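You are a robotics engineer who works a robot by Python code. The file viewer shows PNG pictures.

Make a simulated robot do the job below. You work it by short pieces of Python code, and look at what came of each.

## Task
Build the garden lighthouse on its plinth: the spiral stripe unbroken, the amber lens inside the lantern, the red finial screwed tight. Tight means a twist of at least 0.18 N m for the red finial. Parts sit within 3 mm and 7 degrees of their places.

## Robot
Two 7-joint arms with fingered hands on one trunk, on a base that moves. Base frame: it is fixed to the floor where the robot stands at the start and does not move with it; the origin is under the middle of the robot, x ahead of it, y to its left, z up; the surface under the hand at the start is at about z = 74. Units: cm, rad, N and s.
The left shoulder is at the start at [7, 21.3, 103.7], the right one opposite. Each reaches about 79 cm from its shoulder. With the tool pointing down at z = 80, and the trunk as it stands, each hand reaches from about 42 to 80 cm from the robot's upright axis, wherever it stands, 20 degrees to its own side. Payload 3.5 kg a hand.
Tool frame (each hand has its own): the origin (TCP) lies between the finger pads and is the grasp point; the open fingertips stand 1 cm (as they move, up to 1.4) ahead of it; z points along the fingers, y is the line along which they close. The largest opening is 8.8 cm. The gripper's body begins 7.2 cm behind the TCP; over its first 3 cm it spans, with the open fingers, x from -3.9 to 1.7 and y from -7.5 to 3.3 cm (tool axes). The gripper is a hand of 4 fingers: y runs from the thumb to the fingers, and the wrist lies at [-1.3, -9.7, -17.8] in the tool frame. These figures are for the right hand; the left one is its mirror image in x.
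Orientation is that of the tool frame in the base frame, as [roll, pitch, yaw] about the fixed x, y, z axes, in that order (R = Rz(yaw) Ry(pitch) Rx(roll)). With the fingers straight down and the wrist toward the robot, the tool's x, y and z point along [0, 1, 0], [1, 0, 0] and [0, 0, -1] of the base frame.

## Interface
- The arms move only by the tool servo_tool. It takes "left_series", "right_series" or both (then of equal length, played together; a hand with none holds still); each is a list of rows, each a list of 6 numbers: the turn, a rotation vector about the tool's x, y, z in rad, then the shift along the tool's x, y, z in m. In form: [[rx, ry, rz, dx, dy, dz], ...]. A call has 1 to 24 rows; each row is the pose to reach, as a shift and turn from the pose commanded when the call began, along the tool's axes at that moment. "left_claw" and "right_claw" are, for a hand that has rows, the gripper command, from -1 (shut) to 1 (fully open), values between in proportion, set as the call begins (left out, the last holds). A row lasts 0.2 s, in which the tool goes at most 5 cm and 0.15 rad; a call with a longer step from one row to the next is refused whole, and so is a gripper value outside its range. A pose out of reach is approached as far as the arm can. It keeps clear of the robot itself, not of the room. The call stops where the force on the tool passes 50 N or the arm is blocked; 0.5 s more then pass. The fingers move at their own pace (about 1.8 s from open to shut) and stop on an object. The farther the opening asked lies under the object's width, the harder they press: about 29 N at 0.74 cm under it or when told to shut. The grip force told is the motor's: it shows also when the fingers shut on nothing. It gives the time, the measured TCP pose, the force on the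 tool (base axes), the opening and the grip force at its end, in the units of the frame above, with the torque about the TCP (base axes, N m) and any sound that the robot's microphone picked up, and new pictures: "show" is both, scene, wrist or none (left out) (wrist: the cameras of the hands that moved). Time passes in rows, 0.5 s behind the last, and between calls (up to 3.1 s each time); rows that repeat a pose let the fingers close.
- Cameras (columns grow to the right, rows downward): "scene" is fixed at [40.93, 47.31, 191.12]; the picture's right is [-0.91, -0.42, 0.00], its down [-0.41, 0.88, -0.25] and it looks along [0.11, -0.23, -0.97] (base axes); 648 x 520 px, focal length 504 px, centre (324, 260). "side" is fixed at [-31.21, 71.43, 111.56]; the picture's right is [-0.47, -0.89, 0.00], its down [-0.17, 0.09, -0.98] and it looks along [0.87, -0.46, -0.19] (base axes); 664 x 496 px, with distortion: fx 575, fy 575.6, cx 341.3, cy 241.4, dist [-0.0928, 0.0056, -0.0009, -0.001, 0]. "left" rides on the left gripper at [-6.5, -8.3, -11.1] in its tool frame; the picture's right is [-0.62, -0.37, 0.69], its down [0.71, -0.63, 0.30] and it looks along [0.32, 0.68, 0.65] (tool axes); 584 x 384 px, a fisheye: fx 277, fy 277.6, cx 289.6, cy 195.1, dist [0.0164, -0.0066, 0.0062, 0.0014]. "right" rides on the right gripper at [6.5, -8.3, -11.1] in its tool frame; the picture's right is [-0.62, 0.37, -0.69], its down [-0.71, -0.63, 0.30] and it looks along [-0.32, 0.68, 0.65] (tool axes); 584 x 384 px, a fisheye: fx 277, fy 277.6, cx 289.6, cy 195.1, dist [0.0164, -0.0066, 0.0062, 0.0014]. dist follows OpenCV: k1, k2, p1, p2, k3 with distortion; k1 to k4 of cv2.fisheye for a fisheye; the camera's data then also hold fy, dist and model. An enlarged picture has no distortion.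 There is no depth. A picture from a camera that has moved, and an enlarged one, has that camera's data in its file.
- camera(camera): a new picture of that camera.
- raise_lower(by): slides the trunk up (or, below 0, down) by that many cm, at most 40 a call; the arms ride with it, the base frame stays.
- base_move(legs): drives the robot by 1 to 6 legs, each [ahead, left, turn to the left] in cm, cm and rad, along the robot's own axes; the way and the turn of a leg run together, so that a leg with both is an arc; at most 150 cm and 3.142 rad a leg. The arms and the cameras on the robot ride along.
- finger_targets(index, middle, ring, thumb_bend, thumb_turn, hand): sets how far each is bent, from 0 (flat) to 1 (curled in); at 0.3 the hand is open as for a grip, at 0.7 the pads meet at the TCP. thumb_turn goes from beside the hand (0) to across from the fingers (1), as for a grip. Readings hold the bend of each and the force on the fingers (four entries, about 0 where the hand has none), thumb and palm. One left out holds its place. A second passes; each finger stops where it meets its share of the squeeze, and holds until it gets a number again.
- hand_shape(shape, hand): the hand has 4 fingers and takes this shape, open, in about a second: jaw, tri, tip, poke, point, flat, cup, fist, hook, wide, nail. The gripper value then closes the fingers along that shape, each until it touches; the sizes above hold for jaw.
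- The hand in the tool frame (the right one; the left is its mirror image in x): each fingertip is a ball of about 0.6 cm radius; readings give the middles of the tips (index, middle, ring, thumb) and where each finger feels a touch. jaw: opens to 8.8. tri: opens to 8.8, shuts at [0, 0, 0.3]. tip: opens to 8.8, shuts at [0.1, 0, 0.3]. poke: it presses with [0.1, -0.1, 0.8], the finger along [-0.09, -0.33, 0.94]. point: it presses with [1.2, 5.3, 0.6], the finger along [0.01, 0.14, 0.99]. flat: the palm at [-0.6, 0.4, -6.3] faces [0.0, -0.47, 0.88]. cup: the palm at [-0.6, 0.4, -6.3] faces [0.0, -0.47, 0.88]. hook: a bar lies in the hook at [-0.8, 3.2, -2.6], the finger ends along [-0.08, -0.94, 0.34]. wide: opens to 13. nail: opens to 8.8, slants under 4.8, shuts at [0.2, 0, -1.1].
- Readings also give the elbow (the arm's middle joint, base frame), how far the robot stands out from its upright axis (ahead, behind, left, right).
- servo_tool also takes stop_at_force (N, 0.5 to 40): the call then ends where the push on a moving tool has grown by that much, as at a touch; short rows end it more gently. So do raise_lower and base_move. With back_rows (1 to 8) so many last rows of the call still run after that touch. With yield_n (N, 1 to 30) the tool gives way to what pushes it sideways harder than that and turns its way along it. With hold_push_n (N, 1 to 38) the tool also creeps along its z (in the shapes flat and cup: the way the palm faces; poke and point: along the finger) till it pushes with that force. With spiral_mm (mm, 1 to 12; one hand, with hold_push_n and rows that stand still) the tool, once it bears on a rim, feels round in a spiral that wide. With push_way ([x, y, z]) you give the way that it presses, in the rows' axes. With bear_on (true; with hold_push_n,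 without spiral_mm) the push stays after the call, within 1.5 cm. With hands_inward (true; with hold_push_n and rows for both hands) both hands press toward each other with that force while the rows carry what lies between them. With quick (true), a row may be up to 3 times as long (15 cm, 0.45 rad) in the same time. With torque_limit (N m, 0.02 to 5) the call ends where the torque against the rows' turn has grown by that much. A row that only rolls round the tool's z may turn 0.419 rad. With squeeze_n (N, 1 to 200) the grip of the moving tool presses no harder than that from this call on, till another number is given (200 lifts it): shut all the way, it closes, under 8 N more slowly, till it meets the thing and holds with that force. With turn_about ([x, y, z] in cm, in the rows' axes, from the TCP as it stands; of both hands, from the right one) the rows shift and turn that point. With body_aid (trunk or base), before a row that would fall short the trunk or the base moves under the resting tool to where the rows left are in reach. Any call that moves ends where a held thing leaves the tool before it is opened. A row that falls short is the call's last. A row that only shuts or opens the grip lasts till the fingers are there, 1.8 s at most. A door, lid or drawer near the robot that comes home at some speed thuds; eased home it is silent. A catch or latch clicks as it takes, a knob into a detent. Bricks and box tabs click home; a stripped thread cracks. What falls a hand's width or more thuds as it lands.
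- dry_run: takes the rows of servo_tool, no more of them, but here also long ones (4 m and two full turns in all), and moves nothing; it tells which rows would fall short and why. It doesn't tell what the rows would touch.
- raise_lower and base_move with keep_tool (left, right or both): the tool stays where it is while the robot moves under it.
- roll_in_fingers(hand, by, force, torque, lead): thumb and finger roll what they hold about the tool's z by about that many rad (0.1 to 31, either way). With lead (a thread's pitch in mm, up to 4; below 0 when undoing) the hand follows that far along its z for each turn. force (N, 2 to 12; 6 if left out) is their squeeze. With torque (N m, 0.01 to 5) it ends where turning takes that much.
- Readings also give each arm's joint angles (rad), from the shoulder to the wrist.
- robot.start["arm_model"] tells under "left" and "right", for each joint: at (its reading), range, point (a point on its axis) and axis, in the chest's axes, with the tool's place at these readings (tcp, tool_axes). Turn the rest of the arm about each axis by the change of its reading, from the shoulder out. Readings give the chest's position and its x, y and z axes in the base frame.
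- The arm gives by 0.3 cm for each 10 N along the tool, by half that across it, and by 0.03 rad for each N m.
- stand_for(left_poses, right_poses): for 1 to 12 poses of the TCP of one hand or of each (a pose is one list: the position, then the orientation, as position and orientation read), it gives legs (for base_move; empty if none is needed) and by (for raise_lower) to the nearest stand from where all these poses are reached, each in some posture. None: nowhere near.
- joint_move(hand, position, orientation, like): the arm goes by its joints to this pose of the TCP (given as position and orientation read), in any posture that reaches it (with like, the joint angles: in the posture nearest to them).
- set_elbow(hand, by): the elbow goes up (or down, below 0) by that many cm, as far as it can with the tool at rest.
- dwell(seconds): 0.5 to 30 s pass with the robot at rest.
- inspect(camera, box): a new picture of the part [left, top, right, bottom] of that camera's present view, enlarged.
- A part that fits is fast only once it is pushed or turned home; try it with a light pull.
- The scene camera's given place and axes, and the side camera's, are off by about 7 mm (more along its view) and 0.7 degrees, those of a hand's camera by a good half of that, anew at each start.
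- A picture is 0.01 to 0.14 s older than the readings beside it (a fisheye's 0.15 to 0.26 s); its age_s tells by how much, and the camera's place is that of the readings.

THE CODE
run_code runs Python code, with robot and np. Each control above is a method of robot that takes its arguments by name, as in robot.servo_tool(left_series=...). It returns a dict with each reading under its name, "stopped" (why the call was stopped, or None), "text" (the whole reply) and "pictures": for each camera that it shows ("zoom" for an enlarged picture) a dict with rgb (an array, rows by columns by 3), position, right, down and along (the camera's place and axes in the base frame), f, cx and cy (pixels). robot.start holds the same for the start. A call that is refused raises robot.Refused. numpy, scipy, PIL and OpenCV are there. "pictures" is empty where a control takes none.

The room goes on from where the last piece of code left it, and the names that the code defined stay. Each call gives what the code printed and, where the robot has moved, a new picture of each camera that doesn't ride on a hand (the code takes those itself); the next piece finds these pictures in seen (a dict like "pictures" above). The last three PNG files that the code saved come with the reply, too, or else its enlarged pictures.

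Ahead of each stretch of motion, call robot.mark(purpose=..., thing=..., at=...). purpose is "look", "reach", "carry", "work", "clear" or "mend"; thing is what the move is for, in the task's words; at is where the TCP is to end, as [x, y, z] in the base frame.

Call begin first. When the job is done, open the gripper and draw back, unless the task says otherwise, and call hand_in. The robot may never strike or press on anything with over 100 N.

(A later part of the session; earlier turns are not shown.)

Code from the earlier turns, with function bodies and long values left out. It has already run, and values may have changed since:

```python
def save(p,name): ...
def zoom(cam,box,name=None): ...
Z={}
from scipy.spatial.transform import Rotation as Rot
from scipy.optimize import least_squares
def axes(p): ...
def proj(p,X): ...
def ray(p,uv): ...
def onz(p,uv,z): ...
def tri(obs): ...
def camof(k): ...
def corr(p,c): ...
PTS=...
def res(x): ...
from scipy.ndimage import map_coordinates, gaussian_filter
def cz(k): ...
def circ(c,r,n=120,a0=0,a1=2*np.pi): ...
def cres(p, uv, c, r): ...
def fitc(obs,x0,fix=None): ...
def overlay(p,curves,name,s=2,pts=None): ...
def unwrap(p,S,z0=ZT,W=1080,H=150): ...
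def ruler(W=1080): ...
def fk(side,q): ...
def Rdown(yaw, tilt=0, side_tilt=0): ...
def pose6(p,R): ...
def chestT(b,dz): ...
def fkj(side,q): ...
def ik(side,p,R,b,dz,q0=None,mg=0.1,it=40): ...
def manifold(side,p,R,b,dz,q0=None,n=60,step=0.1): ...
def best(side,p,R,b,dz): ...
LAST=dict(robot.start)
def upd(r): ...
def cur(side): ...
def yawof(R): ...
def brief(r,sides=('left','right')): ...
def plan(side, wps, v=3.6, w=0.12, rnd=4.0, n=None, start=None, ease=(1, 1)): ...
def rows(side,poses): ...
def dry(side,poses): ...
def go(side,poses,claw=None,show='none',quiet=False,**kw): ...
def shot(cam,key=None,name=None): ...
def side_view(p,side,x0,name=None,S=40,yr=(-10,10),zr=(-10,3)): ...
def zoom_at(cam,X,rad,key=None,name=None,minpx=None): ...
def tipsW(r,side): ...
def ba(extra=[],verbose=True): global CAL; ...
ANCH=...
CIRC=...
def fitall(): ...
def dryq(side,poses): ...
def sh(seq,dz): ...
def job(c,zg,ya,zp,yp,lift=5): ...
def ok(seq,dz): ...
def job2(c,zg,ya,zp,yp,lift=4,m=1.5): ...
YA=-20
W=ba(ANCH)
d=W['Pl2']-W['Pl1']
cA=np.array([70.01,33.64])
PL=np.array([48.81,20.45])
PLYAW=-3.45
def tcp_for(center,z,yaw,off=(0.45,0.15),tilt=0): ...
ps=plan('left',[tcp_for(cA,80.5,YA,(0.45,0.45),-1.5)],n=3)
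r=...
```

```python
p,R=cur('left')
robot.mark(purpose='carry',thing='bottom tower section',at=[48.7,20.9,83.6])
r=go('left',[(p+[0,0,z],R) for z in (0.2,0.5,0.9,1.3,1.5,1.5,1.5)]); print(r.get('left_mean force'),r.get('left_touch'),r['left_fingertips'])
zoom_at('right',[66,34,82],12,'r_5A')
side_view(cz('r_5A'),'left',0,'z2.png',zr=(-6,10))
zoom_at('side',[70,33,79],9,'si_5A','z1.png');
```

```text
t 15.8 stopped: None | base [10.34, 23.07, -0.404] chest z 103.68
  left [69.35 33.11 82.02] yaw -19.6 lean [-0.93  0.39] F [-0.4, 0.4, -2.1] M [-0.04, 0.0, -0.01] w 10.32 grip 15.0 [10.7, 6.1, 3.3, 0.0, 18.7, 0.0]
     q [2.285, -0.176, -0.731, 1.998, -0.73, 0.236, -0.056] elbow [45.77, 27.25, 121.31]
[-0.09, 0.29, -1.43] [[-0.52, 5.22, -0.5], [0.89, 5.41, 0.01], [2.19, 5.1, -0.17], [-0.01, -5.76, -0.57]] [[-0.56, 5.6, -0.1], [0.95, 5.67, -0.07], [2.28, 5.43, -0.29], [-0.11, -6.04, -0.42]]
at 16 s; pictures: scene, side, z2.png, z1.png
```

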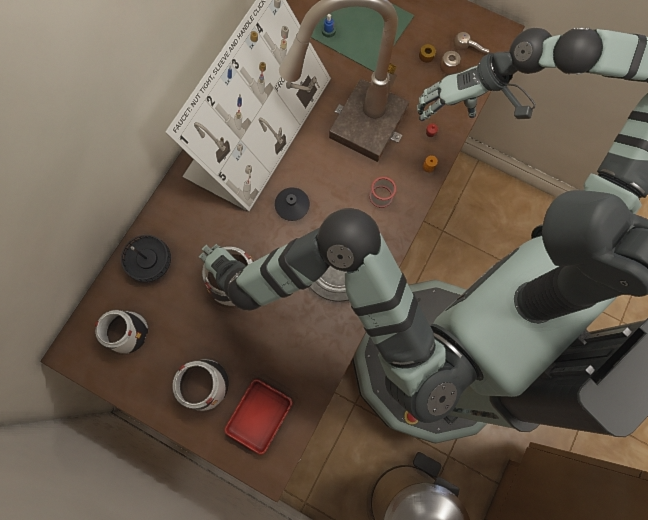

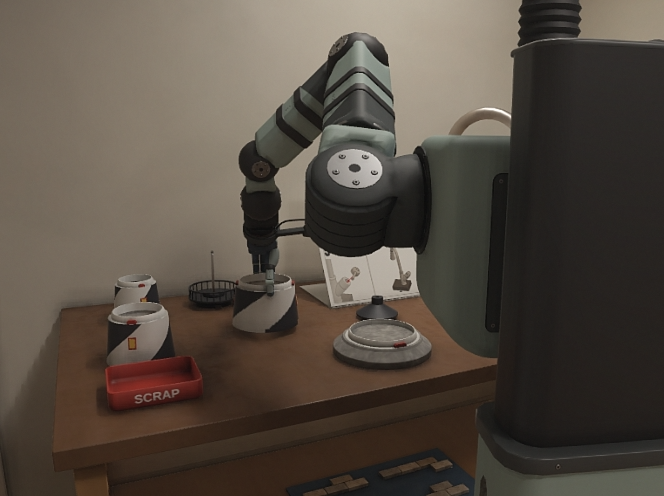

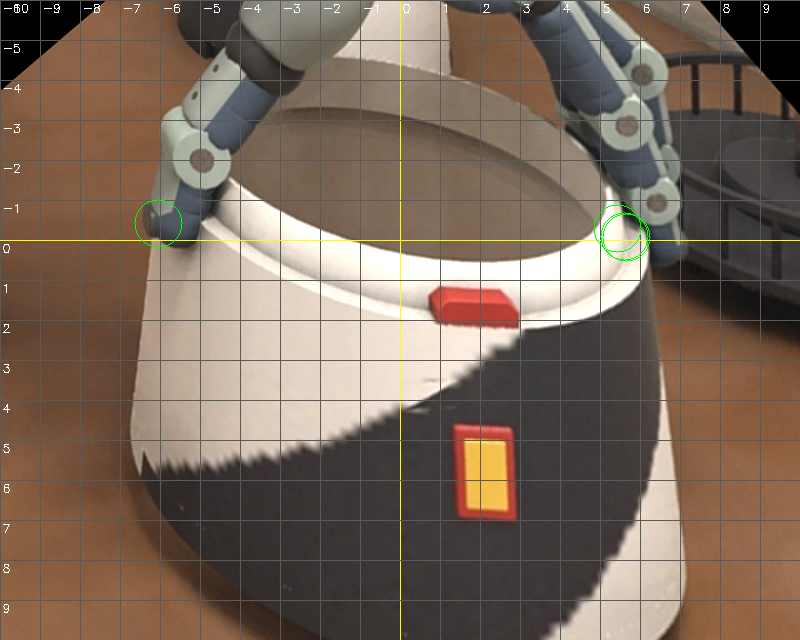

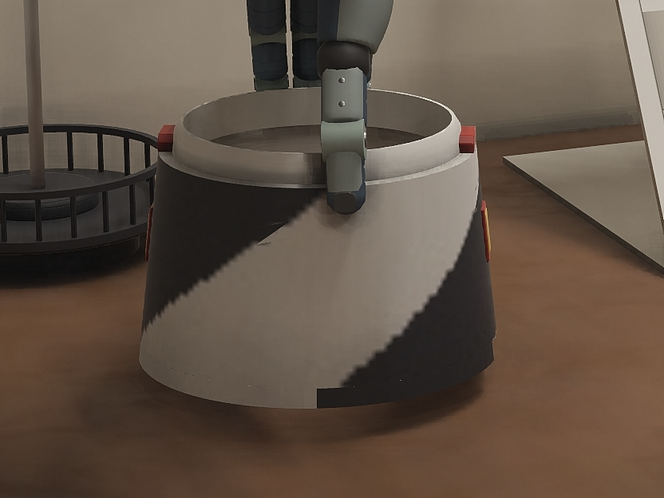

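```python
def sec_curves(x,S):
    # x: centre of the foot (3), tilt about base x,y (rad), lug heading (rad)
    R=Rot.from_rotvec([x[3],x[4],0]).as_matrix(); f=lambda h,r,n=360: circ([0,0,h],r,n)@R.T+x[:3]
    return R,{'in':f(S['h']+S['sp'],S['ri']),'sh':f(S['h'],S['r1']),'b':f(0,S['r0'])}
SA=dict(r0=6.4,r1=5.62,h=7.5,sp=1.0,ri=4.73); SB=dict(r0=5.6,r1=4.81,h=7.5,sp=1.0,ri=3.93); SC=dict(r0=4.8,r1=4.01,h=7.5,sp=1.0,ri=3.13)
def curve_res(p,uv,C3):
    C=proj(p,C3); T=np.roll(C,-1,0)-np.roll(C,1,0); T/=np.linalg.norm(T,axis=1)[:,None]
    uv=np.atleast_2d(np.asarray(uv,float)); i=np.argmin(((uv[:,None]-C[None])**2).sum(2),1); e=uv-C[i]
    return e[:,0]*T[i,1]-e[:,1]*T[i,0]
def feat(x,S,kind,sgn):
    R=Rot.from_rotvec([x[3],x[4],0]).as_matrix(); u=sgn*np.array([np.cos(x[5]),np.sin(x[5]),0])
    loc=u*(S['r1']-0.3)+[0,0,S['h']+0.65] if kind=='lug' else u*(S['r0']-0.105*4.45+0.0)+[0,0,4.45]
    return R@loc+x[:3]
def fit_sec(S,x0,edges,pts=[],prior=None):
    def f(x):
        _,C=sec_curves(x,S); r=[curve_res(cz(k),uv,C[n]) for k,n,uv in edges]
        r+=[0.5*(proj(cz(k),feat(x,S,kind,sg))[0]-uv) for k,kind,sg,uv in pts]
        r.append((x-x0)*(np.array([.1,.1,.1,1,1,1]) if prior is None else prior)); return np.concatenate(r)
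    s=least_squares(f,np.array(x0,float),loss='soft_l1',x_scale=[1,1,1,.1,.1,.1]); x=s.x
    print('foot',x[:3],'tilt',np.degrees(x[3:5]),'lug',round(np.degrees(x[5]),1),'rms',round(float(np.sqrt(np.mean(s.fun**2))),2)); return x
def show_sec(k,x,S,name,extra=[],s=1):
    _,C=sec_curves(x,S); overlay(cz(k),[c[::3] for c in C.values()]+extra,name,s=s,pts=[feat(x,S,a,b) for a in('lug','win') for b in(1,-1)])
zoom_at('left',[*cA,82],9.5,'l_5A','z1.png'); zoom_at('right',[70,33.6,80],9,'r_5B','z2.png');
```

```text
at 16 s; pictures: z1.png, z2.png
```

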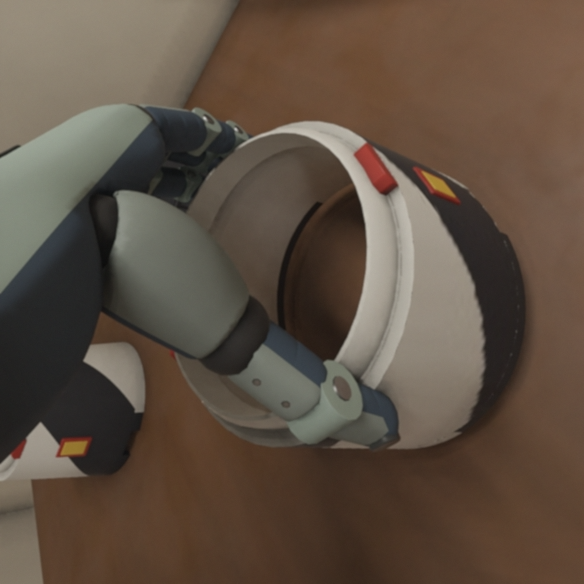

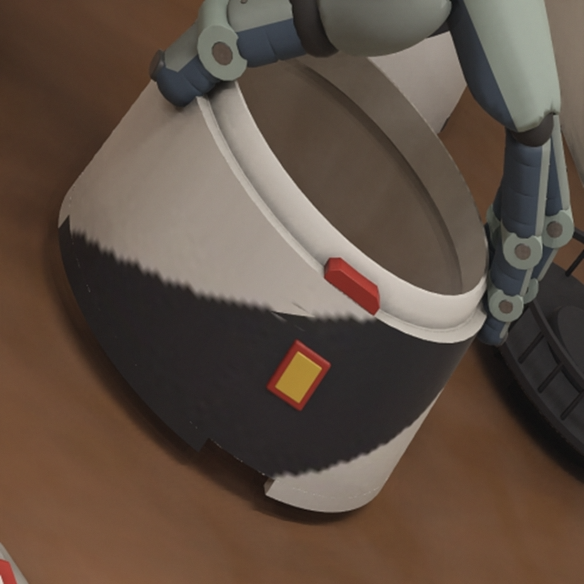

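```python
xA=fit_sec(SA,[69.3,33.6,75.6,0,0,np.radians(66)],
 [('si_5A','in',[(183,121),(455,116),(230,97),(400,93),(250,147),(400,147)]),('si_5A','sh',[(250,184),(420,174),(190,172),(474,152)]),('si_5A','b',[(317,408),(200,395),(440,390),(141,358),(492,362)]),
  ('l_5A','in',[(290,134),(365,260),(340,165),(345,345),(210,182)]),('l_5A','sh',[(310,122),(414,270),(400,335),(380,380)]),('l_5A','b',[(525,305),(510,380),(460,435),(510,240)]),
  ('r_5B','in',[(440,295),(330,222),(270,150),(486,260),(430,125)]),('r_5B','sh',[(440,342),(280,240),(230,170),(385,323)]),('r_5B','b',[(340,513),(266,493),(197,450),(130,385),(70,280)])],
 [('si_5A','lug',-1,(469,127)),('si_5A','lug',1,(167,127)),('l_5A','lug',-1,(372,166)),('r_5B','lug',-1,(355,277)),('r_5B','win',-1,(299,376)),('l_5A','win',-1,(438,185))])
def inhand(x,side='left'):
    P,R=cur(side); Ro=Rot.from_rotvec([x[3],x[4],0]).as_matrix()@Rot.from_euler('z',x[5]).as_matrix()
    return R.T@(x[:3]-P),R.T@Ro
def tool_for(H,foot,lugdeg):
    R=Rot.from_euler('z',lugdeg,degrees=True).as_matrix()@H[1].T; return np.array(foot,float)-R@H[0],R
def held(H,side='left'):
    P,R=cur(side); Ro=R@H[1]; z=Ro[:,2]; rv=np.cross([0,0,1],z); u=Rot.from_rotvec(-rv).as_matrix()@Ro[:,0]
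    return np.r_[P+R@H[0],rv[:2],np.arctan2(u[1],u[0])]
HA=inhand(xA); print(HA)
show_sec('l_5A',xA,SA,'z1.png'); show_sec('si_5A',xA,SA,'z2.png')
p,R=cur('left'); T=tool_for(HA,[*PL,79.4],PLYAW); print(T[0],yawof(T[1]))
mid=tool_for(HA,[60,27,80.3],25)
ps=plan('left',[(p+[-0.5,-0.3,3.5],R),mid,T],v=3.0,w=0.1)
print(len(ps),dryq('left',ps+[tool_for(HA,[*PL,77.0],PLYAW),tool_for(HA,[*(PL+[-1,1]),77.0],PLYAW+5),(T[0]+[0,0,4],T[1])]))
```

```text
foot [69.82 33.89 75.38] tilt [1.26 0.23] lug 64.1 rms 1.59
(array([0.89, 0.3 , 6.63]), array([[ 0.99,  0.11, -0.02],
       [ 0.11, -0.99, -0.01],
       [-0.02,  0.  , -1.  ]]))
[48.03 20.67 86.05] -87.1254430727024
15 every row is in reach
at 16 s; pictures: scene, side, z1.png, z2.png
```

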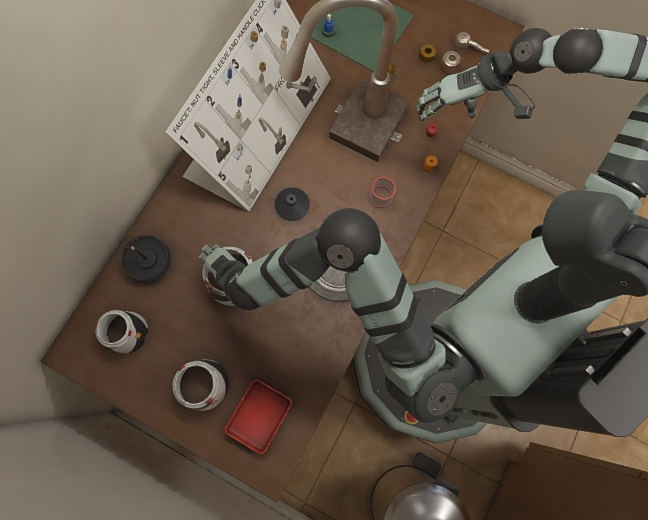

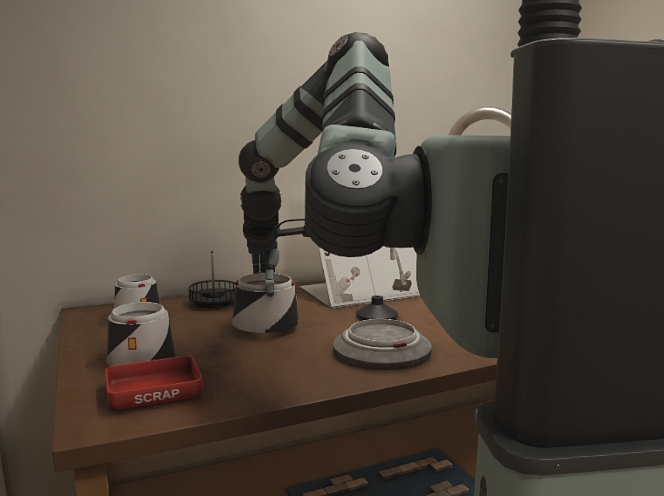

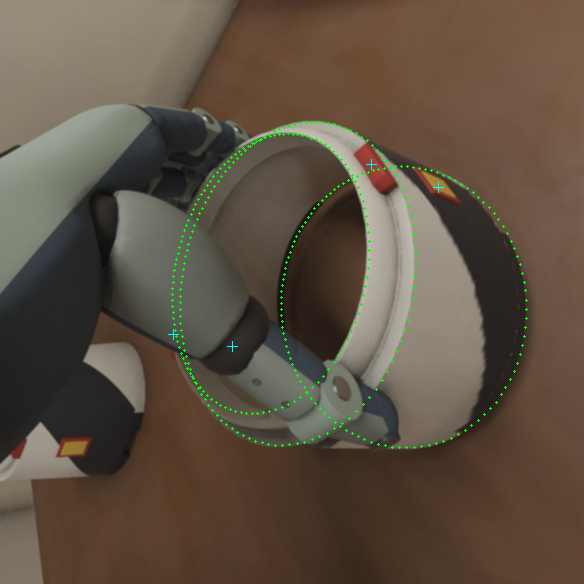

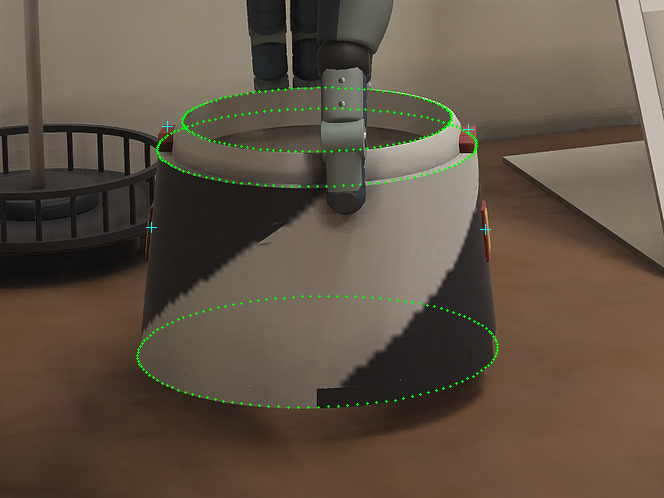

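```python
r=go('left',ps); print(r.get('left_touch'),r['left_fingertips'])
zoom_at('side',[*PL,80.5],10,'si_6','z1.png'); zoom_at('right',[*PL,80],10,'r_6','z2.png'); zoom_at('left',[*PL,82],11,'l_6','z3.png');
```

```text
t 19.1 stopped: None | base [10.34, 23.07, -0.404] chest z 103.75
  left [48.21 20.79 86.06] yaw -87.2 lean [-1.3   0.77] F [-0.4, -0.6, -2.2] M [0.02, -0.02, -0.02] w 10.29 grip 15.0 [10.6, 6.9, 5.9, 0.0, 22.5, 0.0]
     q [2.651, -0.227, -0.433, 2.423, -1.019, -0.101, -1.148] elbow [37.49, 28.6, 127.81]
[[-0.54, 5.12, -0.48], [0.89, 5.34, 0.02], [2.2, 5.17, -0.11], [-0.14, -5.78, -0.63]] [[-0.61, 5.53, -0.1], [0.85, 5.74, -0.03], [2.28, 5.37, -0.18], [-0.18, -6.13, -0.39]]
at 19 s; pictures: scene, side, z1.png, z2.png, z3.png
```

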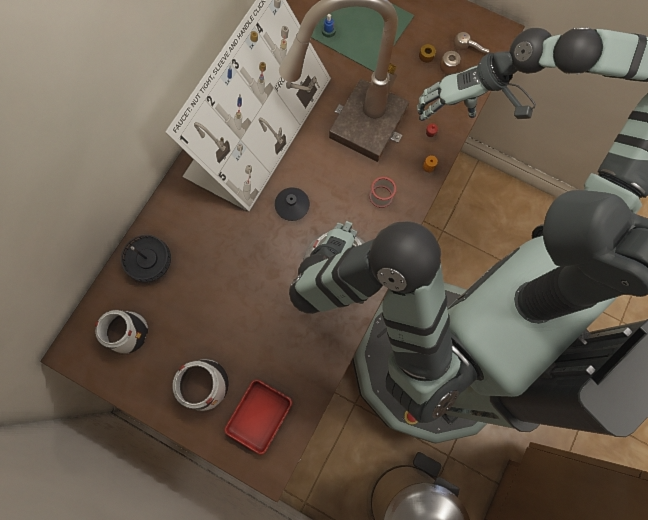

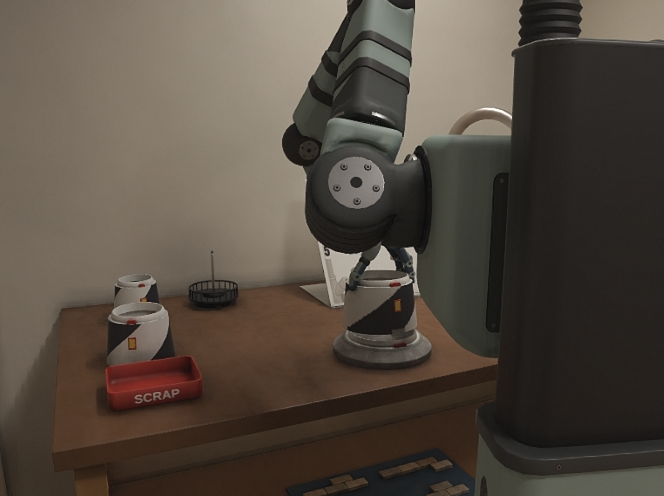

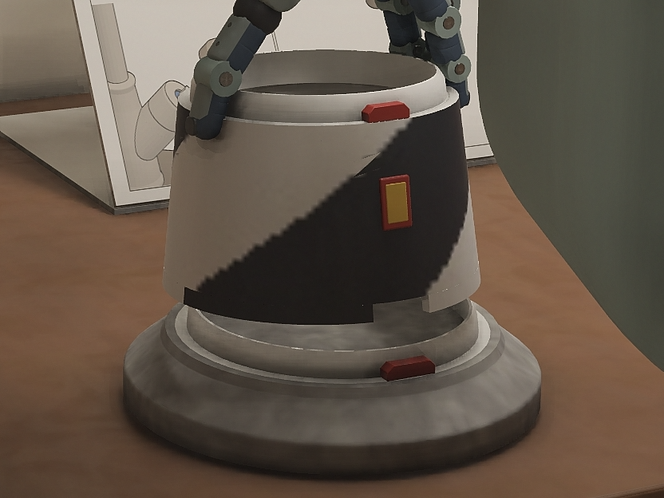

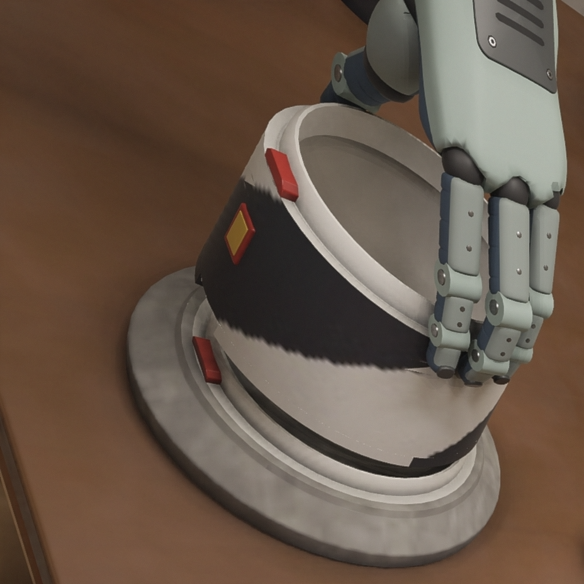

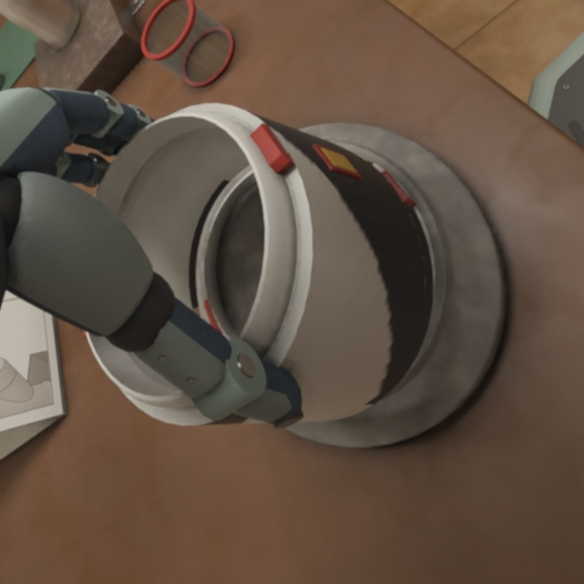

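```python
zoom_at('left',[39,-12.5,77],4,'l_6S','z2.png'); zoom_at('left',[66,12,77],6,'l_6R','z3.png')
EA=[('si_6','in',[(330,50),(436,72),(330,93),(270,91),(400,54),(400,88)]),('si_6','sh',[(330,124),(250,121),(430,114),(457,95),(178,98)]),('si_6','b',[(320,324),(184,304),(250,319),(373,321),(430,312),(479,284),(164,283)]),
 ('r_6','in',[(299,135),(335,104),(330,210),(400,283),(380,117)]),('r_6','sh',[(264,135),(310,225),(400,320),(290,107)]),('r_6','b',[(410,466),(330,445),(260,388),(196,278),(460,455)])]
xA=fit_sec(SA,held(HA),EA,[('si_6','lug',-1,(385,104)),('si_6','win',-1,(398,202)),('r_6','lug',-1,(285,170)),('r_6','win',-1,(238,232))])
print('predicted',held(HA)[:3],np.degrees(held(HA)[3:]))
print(fitc([('si_6',[(176,322),(330,380),(490,325),(230,364),(460,360)]),('r_6',[(193,330),(410,503),(474,450),(300,455)])],[48.8,20.45,77.2,6.4]))
PTS['A6w']=[('si_6',(398,202)),('r_6',(238,232)),('l_6',(338,160))]
PTS['A6l']=[('si_6',(385,104)),('r_6',(285,170)),('l_6',(268,146))]
print(tri([(cz(k),uv) for k,uv in PTS['A6w']]),tri([(cz(k),uv) for k,uv in PTS['A6l']]))
show_sec('l_6',xA,SA,'z1.png',extra=[circ([*PL,77.24],6.4),circ([*PL,78.2],5.52)])
```

```text
foot [49.   21.35 79.36] tilt [0.86 2.44] lug -1.2 rms 3.73
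predicted [48.96 20.62 79.4 ] [ 0.45  0.23 -3.53]
(array([48.84, 20.49, 77.25,  6.32]), 5.31)
(array([42.95, 21.28, 84.31]), [0.2389116142499053, 0.290326408042408, 0.23922208791754923]) (array([43.9 , 21.26, 87.8 ]), [0.15784174748067087, 0.25057924737942555, 0.2587100646840084])
at 19 s; pictures: z2.png, z3.png, z1.png
```

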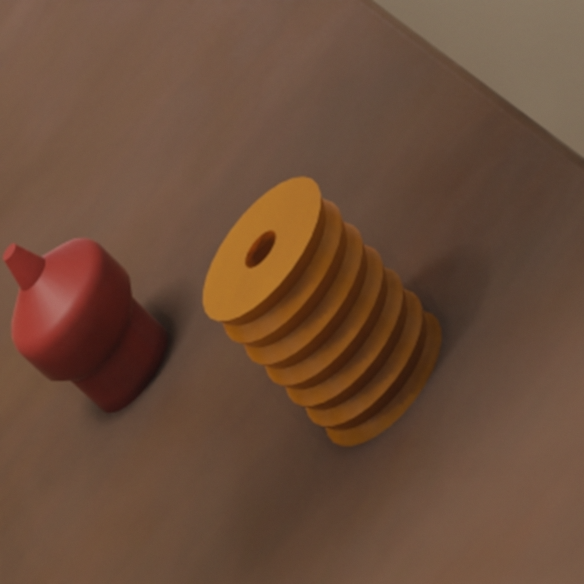

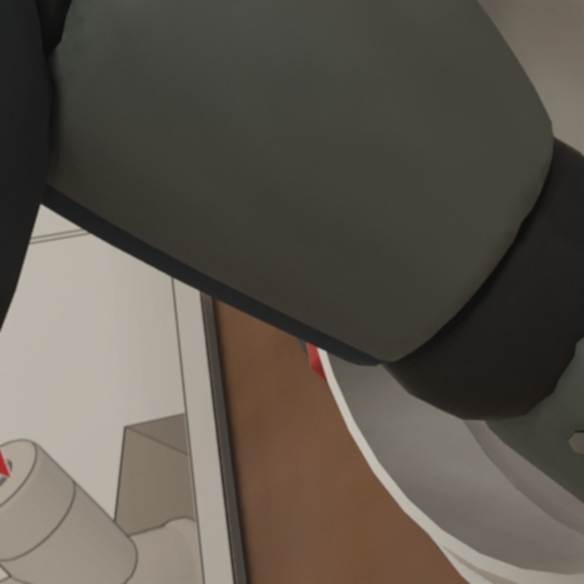

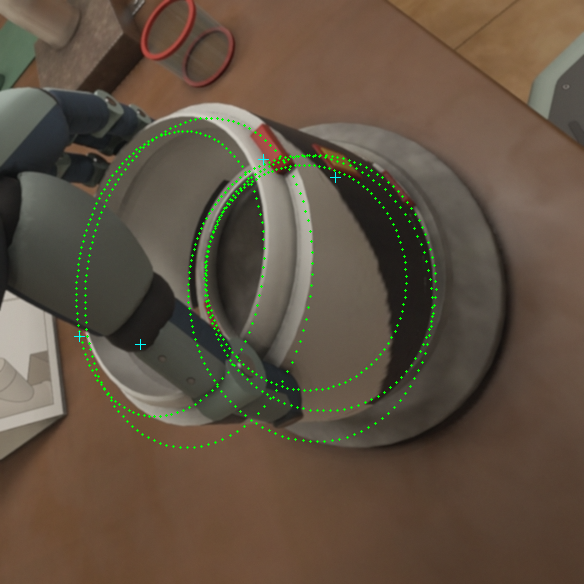

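```python
PTS['lens']+=[('l_6S',(261,248))]; PTS['fin']+=[('l_6S',(10,251))]; PTS['poster']+=[('l_6',(64,414)),('si_6',(114,207))]
PTS['Pl1']+=[('si_6',(408,358)),('r_6',(208,358))]
ANCH=[(a,b,c,0.3) for a,b,c,d in ANCH]
W=ba(ANCH)
fitall()
xA=fit_sec(SA,held(HA),EA,[('si_6','lug',-1,(385,104)),('si_6','win',-1,(398,202)),('r_6','lug',-1,(285,170)),('r_6','win',-1,(238,232))])
xP,_=fitc(CIRC['P_sh'][0],CIRC['P_sh'][1])
ex=[circ(xP[:3],6.4),circ(xP[:3]+[0,0,.95],5.52)]
show_sec('l_6',xA,SA,'z1.png',extra=ex);show_sec('si_6',xA,SA,'z2.png',extra=ex);show_sec('r_6',xA,SA,'z3.png',extra=ex)
```

```text
scene [ 0.13  0.19 -0.11] [-0.47  0.45 -0.14]
side [0.16 0.01 0.43] [ 0.31  0.39 -0.21]
left [-0.29  0.02 -0.79] [0.14 0.22 0.02]
right [ 0.29  0.28 -0.78] [ 0.14 -0.21 -0.19]
rod [89.65 38.5  86.11] [1.5 0.1 1.  0.2 2.6 0.9]
Al1 [71.97 34.48 82.35] [2.4 3.1 1.7 0.9 0.6 2.2]
Al2 [76.31 44.15 82.41] [0.2 0.3 0.3]
Aw [71.76 33.84 78.72] [0.4 1.3 0.3 1.4 1.9 0.1]
Cl [82.42 54.74 82.22] [0.1 0.1 0.3]
Cw [81.68 54.7  78.78] [0.1 0.8 0.4]
Bl [60.37 59.82 82.25] [0.7 1.  0.6]
Bw [59.72 60.16 78.66] [0.3 1.7 0.9]
roof [65.27 11.26 78.5 ] [0.5 0.5 1.  1.2 0.4 1.1]
poster [73.99 17.41 74.77] [1.8 1.2 1.7 1.1 1.1 1.  1.2 1.3]
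Pl1 [42.5  20.85 77.84] [2.  1.5 1.2 3.6 2.6 2.1]
Pl2 [54.57 20.15 77.65] [0.9 0.7 3. ]
fin [ 41.86 -21.31  78.15] [1.  0.3 0.3 0.2]
lens [ 38.74 -12.41  77.96] [0.5 1.  0.4 0.3]
fb [50.92 -8.38 77.9 ] [0.3 0.3]
rodfoot [89.7  38.5  77.08] [1.6 0.6 1.3 0.3 0.8 0.8]
A2l1 [67.5  28.88 82.4 ] [0.4 2.7 7.5]
A2l2 [71.76 38.58 82.48] [0.8 0.4 0.2]
A2w [67.25 28.34 78.63] [1.8 1.7]
A6w [42.79 21.4  84.28] [3.1 3.  0.4]
A6l [43.74 21.39 87.77] [0.3 1.6 1.3]
known r_hand [ 0.06 -0.21  0.06]
known r_hand [-0.02 -0.08 -0.02]
known r_hand [-0.04 -0.12 -0.03]
known r_hand [0.17 0.01 0.09]
known l_hand [ 0.23 -0.12  0.35]
known l_hand [ 0.18 -0.22  0.26]
known l_hand [ 0.11 -0.2   0.14]
known l_hand [-0.04 -0.07 -0.05]
known si_h1 [-0.    0.01 -0.02]
known si_h1 [-0.03 -0.08 -0.04]
known sc_rh [ 0.06 -0.06  0.03]
known sc_rh [ 0.21  0.04 -0.05]
A_in [74.32 39.26 82.75  4.72] 2.0
A_sh [74.25 39.29 81.76  5.6 ] 1.56
A_b [74.16 39.31 74.25  6.33] 1.17
B_sh [64.52 58.25 81.72  4.78] 1.41
C_sh [86.03 55.43 81.75  4.  ] 1.0
P_in [48.51 20.49 78.29  5.51] 1.38
P_sh [48.49 20.5  77.36  6.4 ] 1.12
G_rail [89.75 38.5  78.12  5.35] 0.92
A2_in [69.72 33.72 82.74  4.72] 1.98
A2_sh [69.72 33.75 81.72  5.61] 2.16
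A2_b [69.72 33.73 74.28  6.4 ] 1.56
foot [48.63 21.31 79.45] tilt [0.53 3.06] lug -1.4 rms 2.83
at 19 s; pictures: z1.png, z2.png, z3.png
```

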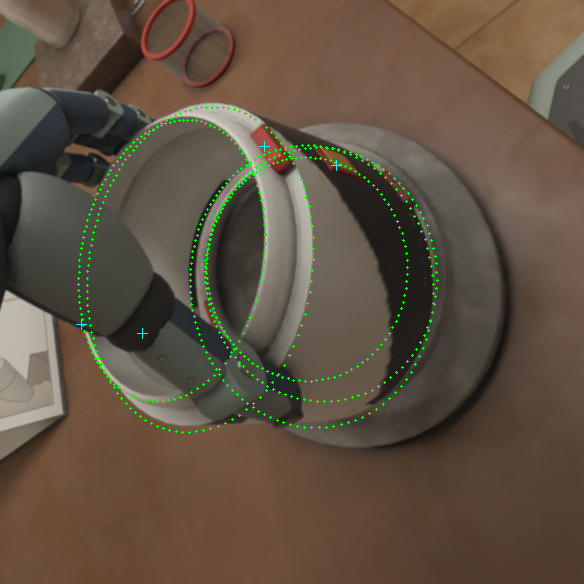

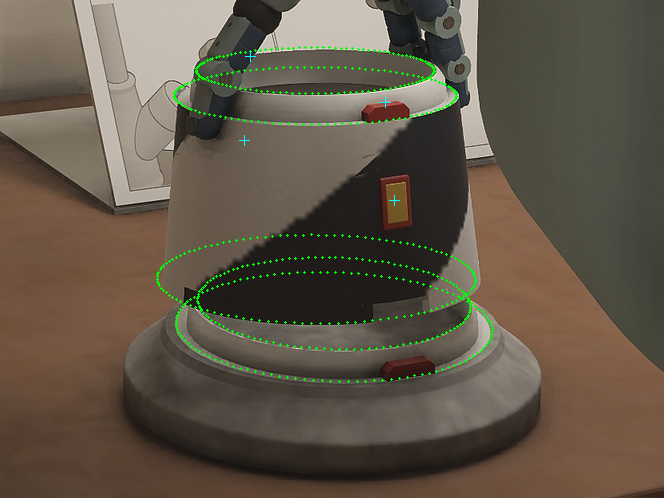

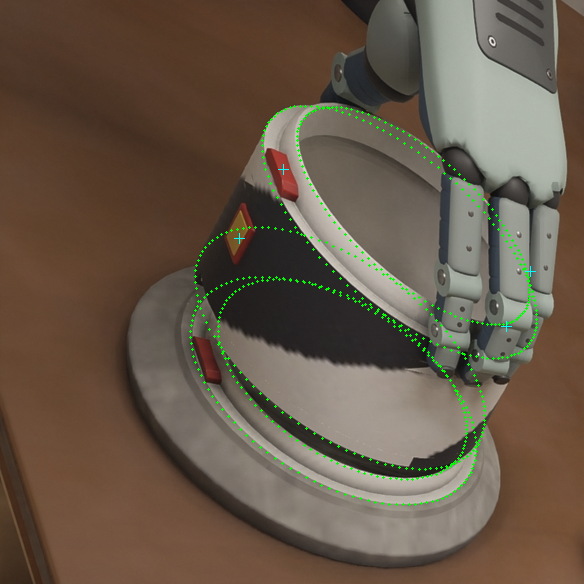

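```python
def snap(p,uv,nrm,win=3.0):
    im=np.asarray(p['rgb'],float); t=np.arange(-win-2,win+2.01,0.5); out=[];st=[]
    for u,n in zip(uv,nrm):
        tg=np.array([-n[1],n[0]]); prof=0
        for o in (-1.5,0,1.5):
            q=u+o*tg+t[:,None]*n; prof=prof+np.stack([map_coordinates(im[...,c],[q[:,1],q[:,0]],order=1,mode='nearest') for c in range(3)],1)/3
        g=np.linalg.norm(gaussian_filter(prof,(1.4,0),order=(1,0)),axis=1); g[np.abs(t)>win]=0
        i=int(np.argmax(g)); d=0
        if g[i-1]>0 and g[i+1]>0: d=0.5*(g[i-1]-g[i+1])/(g[i-1]-2*g[i]+g[i+1]-1e-9)
        out.append(u+(t[i]+0.5*d)*n); st.append(g[i])
    return np.array(out),np.array(st)
def snap_on(k,uv,C3,win=3):
    p=cz(k); C=proj(p,C3); T=np.roll(C,-1,0)-np.roll(C,1,0); T/=np.linalg.norm(T,axis=1)[:,None]
    uv=np.asarray(uv,float); i=np.argmin(((uv[:,None]-C[None])**2).sum(2),1)
    return snap(Z[k],uv,np.stack([T[i,1],-T[i,0]],1),win)[0]
def cone_res(p,uv,x,S):
    # signed pixel distance of rays from the cone's silhouette
    R=Rot.from_rotvec([x[3],x[4],0]).as_matrix(); o=R.T@(p['position']-x[:3]); d=ray(p,uv)@R; out=[]
    for di in d:
        t=np.linspace(0.6,1.4,400)*np.linalg.norm(o); Q=o+t[:,None]*di
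        g=np.hypot(Q[:,0],Q[:,1])-(S['r0']+(S['r1']-S['r0'])*Q[:,2]/S['h']); j=np.argmin(g); out.append(g[j]/t[j]*p['f']/max((di@(R.T@p['along'])),.3))
    return np.array(out)
def joint(S,x0,edges,pts,sil,ref,sig=0.0025):
    ks=sorted({e[0] for e in edges+ref})
    def f(y):
        x=y[:6]; cam={k:corr(cz(k),np.r_[0,0,0,y[6+2*i:8+2*i],0]) for i,k in enumerate(ks)}
        _,C=sec_curves(x,S); r=[curve_res(cam[k],uv,C[n]) for k,n,uv in edges]
        r+=[0.4*(proj(cam[k],feat(x,S,kind,sg))[0]-uv) for k,kind,sg,uv in pts]
        r+=[cone_res(cam[k],uv,x,S) for k,uv in sil]
        r+=[curve_res(cam[k],uv,C3) for k,C3,uv in ref]
        r.append(y[6:]/sig); return np.concatenate(r)
    s=least_squares(f,np.r_[x0,np.zeros(2*len(ks))],loss='soft_l1',x_scale=[1,1,1,.1,.1,.1]+[.01]*(2*len(ks)),diff_step=None); x=s.x[:6]
    print('foot',x[:3],'tilt',np.degrees(x[3:5]),'lug',round(np.degrees(x[5]),1),'rms',round(float(np.sqrt(np.mean(s.fun**2))),2),'nudge',np.degrees(s.x[6:])); return x,s
PL=np.array([48.50,20.50]); ZP=77.33
Psh=circ([*PL,ZP],6.4,360); Pout=circ([*PL,ZP-3.0+1.2],8.5,360); Pin=circ([*PL,78.29],5.52,360)
EA=[('si_6','in',[(330,50),(436,72),(330,93),(270,91),(400,54),(400,88)]),('si_6','sh',[(330,124),(250,121),(430,114)]),('si_6','b',[(320,324),(188,305),(250,319),(370,321),(440,309),(465,299)]),
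 ('r_6','in',[(299,135),(335,104),(330,210),(400,283),(380,117)]),('r_6','sh',[(264,135),(310,225),(400,320)]),('r_6','b',[(408,466),(330,445),(260,388),(196,278),(228,345)]),
 ('l_6','in',[(190,115),(263,235),(245,150),(250,315),(120,150)]),('l_6','sh',[(215,103),(311,240),(300,320),(160,420)]),('l_6','b',[(432,285),(420,350),(375,403),(420,225)])]
_,C=sec_curves(xA,SA); EA2=[(k,n,snap_on(k,uv,C[n],2.5)) for k,n,uv in EA]
sil=[('si_6',snap(Z['si_6'],np.array([(172,170.),(168,230),(165,270),(468,180),(474,230),(479,275)]),np.tile([1.,0],(6,1)),3)[0]),('r_6',snap(Z['r_6'],np.array([(250,160.),(215,233),(500,395)]),np.tile([.9,.43],(3,1)),4)[0])]
ref=[(k,Psh,snap_on(k,uv,Psh,3)) for k,uv in [('si_6',[(176,322),(330,380),(490,325),(230,364),(460,360),(280,376)]),('r_6',[(193,330),(410,503),(474,452),(300,460),(350,490),(240,402)]),('l_6',[(441,280),(425,215)])]]+[('si_6',Pin,[(330,351),(250,344),(420,341)]),('l_6',Pin,[(215,270),(228,200)])]
xA,s=joint(SA,xA,EA2,[('si_6','lug',-1,(385,104)),('si_6','win',-1,(398,202)),('r_6','lug',-1,(285,170)),('r_6','win',-1,(238,232)),('l_6','win',-1,(338,160)),('l_6','lug',-1,(268,146))],sil,ref)
print(np.round(s.fun,1))
```

```text
foot [48.5  21.07 79.34] tilt [0.21 3.75] lug -2.4 rms 2.5 nudge [ 0.05 -0.09 -0.47 -0.24 -0.01  0.04]
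[-0.6  0.5 -0.4 -0.2 -0.9 -0.   2.   2.3 -0.2 -0.7 -0.6 -0.9 -0.6 -0.6 -0.3 -0.1 -1.4 -0.4 -0.3  2.1  0.7  8.6 -0.1  0.2 -1.9 -0.6 -0.6  8.4 -0.8  0.6  0.1
 -0.  -4.2 -1.1  0.2 -0.  -1.7  0.5 -0.3 -0.6 -0.   0.4 -0.8 -1.  -0.7 -0.5 -2.4  0.7  0.3 -0.6  0.8 -1.4 -0.8 -0.1 -0.3  0.1 -1.   0.1  0.3 -0.5 -0.2 -1.8
  0.8  2.3  0.7  3.6  4.8  2.6 -0.3 -4.8  1.3  2.7  2.   9.6 -5.2  0.8 -2.3 -6.6 -0.5  7.9 -0.2  0.4 -0.7 -3.3 -1.7 -0.1  0.3]
at 19 s; pictures: none, as the robot has not moved
```

```python
HA=inhand(xA); print(HA[0])
T=tool_for(HA,[*PL,78.6],PLYAW); print(T[0],yawof(T[1]))
ps=plan('left',[T],n=4); print(dryq('left',ps+[tool_for(HA,[*PL,77.0],PLYAW)]))
r=go('left',ps); print(r.get('left_touch'))
x=held(HA); print(x[:3],np.degrees(x[3:]))
zoom_at('side',[*PL,80.5],10,'si_7'); zoom_at('right',[*PL,80],10,'r_7'); zoom_at('left',[*PL,82],11,'l_7')
ex=[Psh[::3],Pin[::3]]
show_sec('si_7',x,SA,'z1.png',extra=ex);show_sec('r_7',x,SA,'z2.png',extra=ex);show_sec('l_7',x,SA,'z3.png',extra=ex)
```

```text
[ 0.45 -0.17  6.71]
[47.77 20.26 85.29] -88.19801676619659
every row is in reach
t 20.4 stopped: None | base [10.34, 23.07, -0.404] chest z 103.74
  left [47.6  20.28 85.27] yaw -88.5 lean [2.52 0.1 ] F [-0.8, 1.1, -1.5] M [0.0, 0.01, 0.01] w 10.3 grip 14.8 [10.7, 7.0, 6.1, 0.0, 22.8, 0.0]
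     q [2.663, -0.192, -0.354, 2.471, -0.942, -0.005, -1.229] elbow [37.61, 29.2, 128.37]
[[-0.59, 5.11, -0.43], [0.91, 5.27, 0.07], [2.05, 5.06, -0.08], [-0.1, -5.85, -0.6]]
[48.34 20.47 78.58] [-0.41 -0.06 -3.7 ]
at 20 s; pictures: scene, side, z1.png, z2.png, z3.png
```

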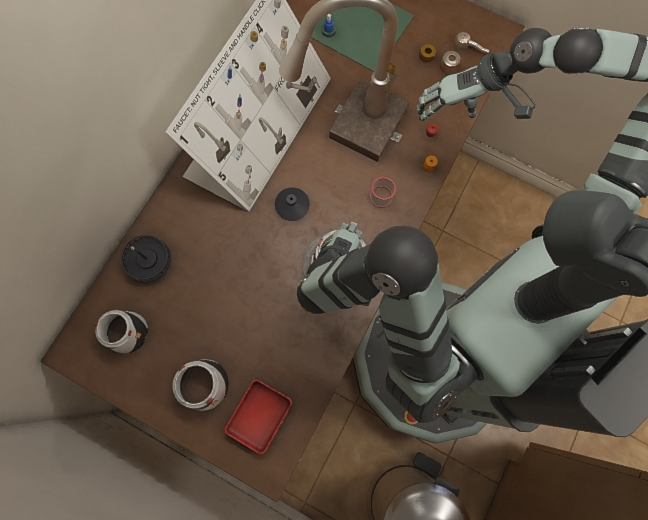

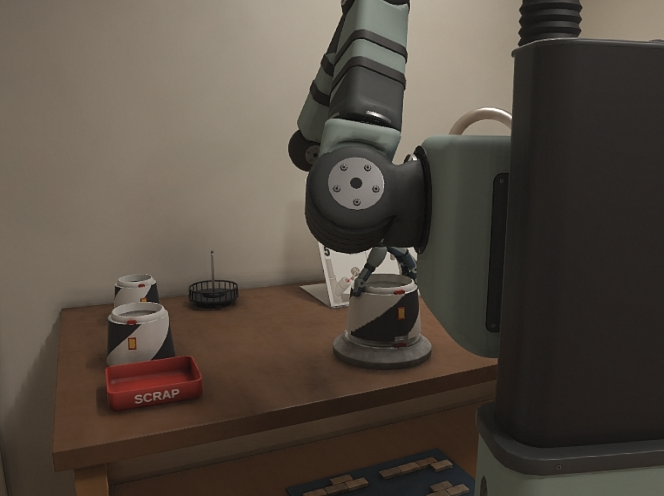

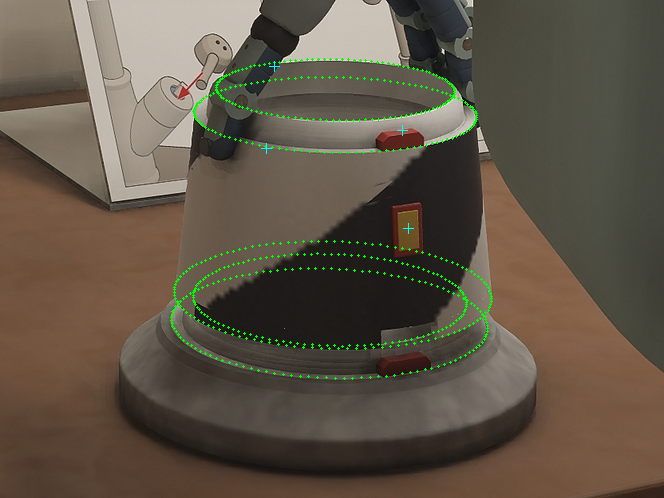

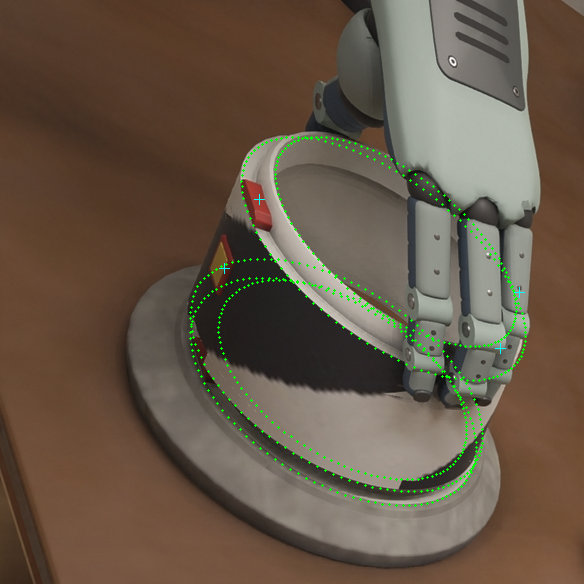

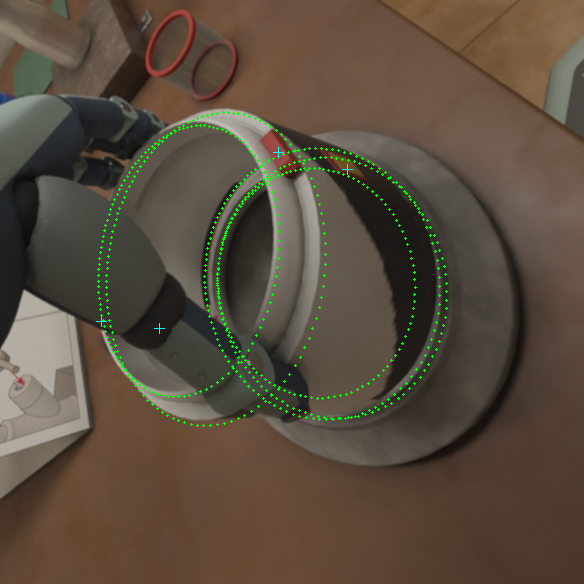

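```python
p,R=cur('left')
ps=[(p+[0.15*min(1,i/1),0.06*min(1,i/1),-z],R) for i,z in enumerate([0.2,0.5,0.8,1.1,1.35,1.55,1.75],1)]
r=go('left',ps,stop_at_force=6); print(r.get('left_touch'))
x=held(HA); print(x[:3],np.degrees(x[3:]))
zoom_at('side',[*PL,80.5],10,'si_8','z1.png'); zoom_at('right',[*PL,80],10,'r_8','z2.png');
```

```text
t 22.5 stopped: stopped in row 7 (left hand): the force on the tool changed by as much as was asked; the commanded pose now lies on the row's line, as far along as the tool got | base [10.34, 23.07, -0.404] chest z 103.74
  left [47.9  20.18 83.82] yaw -88.5 lean [2.51 0.33] F [-1.1, 0.6, -0.7] M [0.14, -0.01, -0.01] w 10.3 grip 15.1 [11.3, 7.0, 6.2, 0.0, 23.7, 0.1]
     q [2.611, -0.183, -0.346, 2.459, -0.934, 0.033, -1.248] elbow [38.89, 28.93, 127.54]
[[-0.62, 5.04, -0.47], [0.94, 5.31, -0.07], [2.13, 5.13, -0.08], [-0.11, -5.77, -0.59]]
[48.64 20.4  77.13] [-0.18 -0.05 -3.75]
at 22 s; pictures: scene, side, z1.png, z2.png
```

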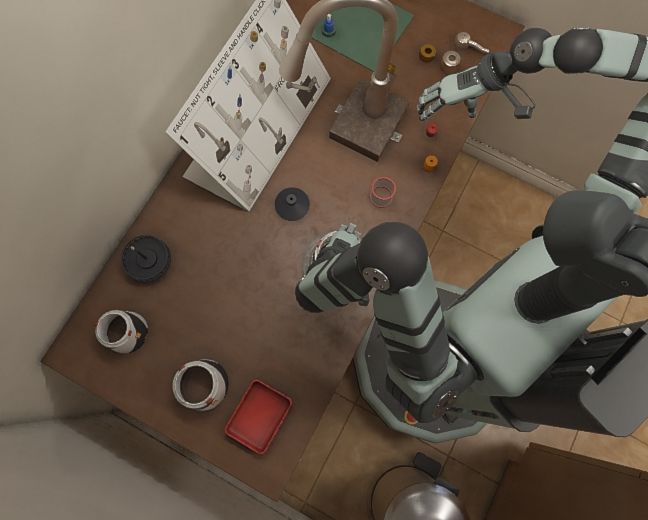

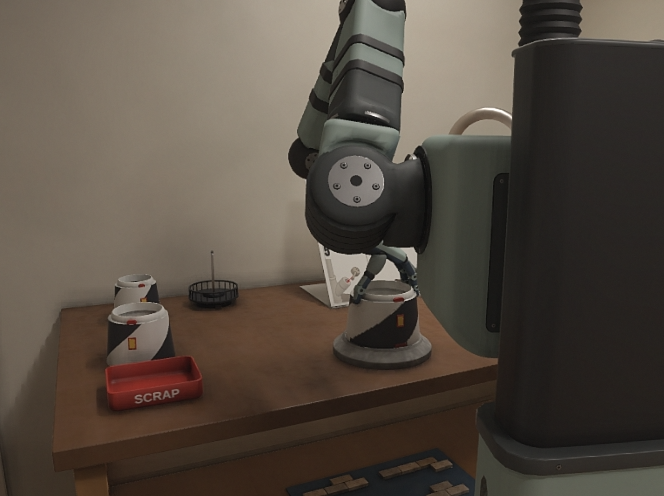

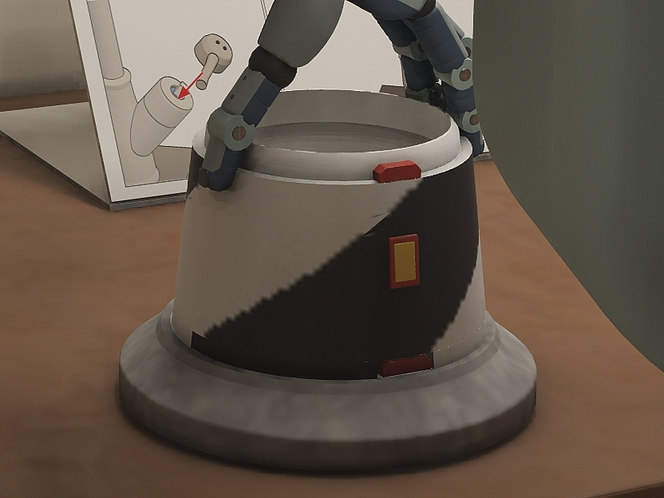

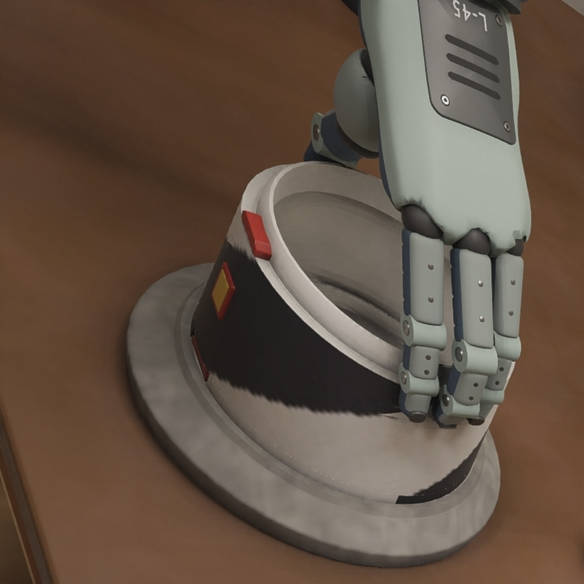

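```python
cB=np.array([64.53,58.27]); cC=np.array([86.04,55.45]); cG=np.array([89.72,38.5])
p,R=cur('left')
def test_next(c,zg,ya,zp,yp,dz,mids,pre,lift=3.5):
    seq=pre+[tcp_for(c,zg+6,ya),tcp_for(c,zg,ya)]
    post=[tcp_for(c,zg+dz,ya)]+[tcp_for(m[:2],zp+lift,m[2]) for m in mids]+[tcp_for(PL,zp+lift,yp),tcp_for(PL,zp,yp),tcp_for(PL+[-1,.7],zp,yp-4),tcp_for(PL,zp+lift+1,yp)]
    t=dryq('left',seq+sh(post,dz)); return 'OK' if t.startswith('every') else t[28:130]
pre=[(p+[0,0,4.5],R),tcp_for([58,36],89,-35)]
for dz in (10,14,18):
    for ya in (10,25,40):
        for mids in ([(62,40,ya+5),(57,25,ya+14)],[(67,40,ya),(62,22,ya+8)]):
            print(dz,ya,mids[0],test_next(cB,80.3,ya,90.9,ya+17.6,dz,mids,pre))
```

```text
10 10 (62, 40, 15) row 9 (row 9: the arm would meet the robot's body; short by 0.9 cm and 0.0 rad; another posture of the
10 10 (67, 40, 10) OK
10 25 (62, 40, 30) OK
10 25 (67, 40, 25) OK
10 40 (62, 40, 45) OK
10 40 (67, 40, 40) OK
14 10 (62, 40, 15) OK
14 10 (67, 40, 10) OK
14 25 (62, 40, 30) OK
14 25 (67, 40, 25) OK
14 40 (62, 40, 45) OK
14 40 (67, 40, 40) OK
18 10 (62, 40, 15) OK
18 10 (67, 40, 10) OK
18 25 (62, 40, 30) OK
18 25 (67, 40, 25) OK
18 40 (62, 40, 45) OK
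18 40 (67, 40, 40) OK
at 22 s; pictures: scene, side
```

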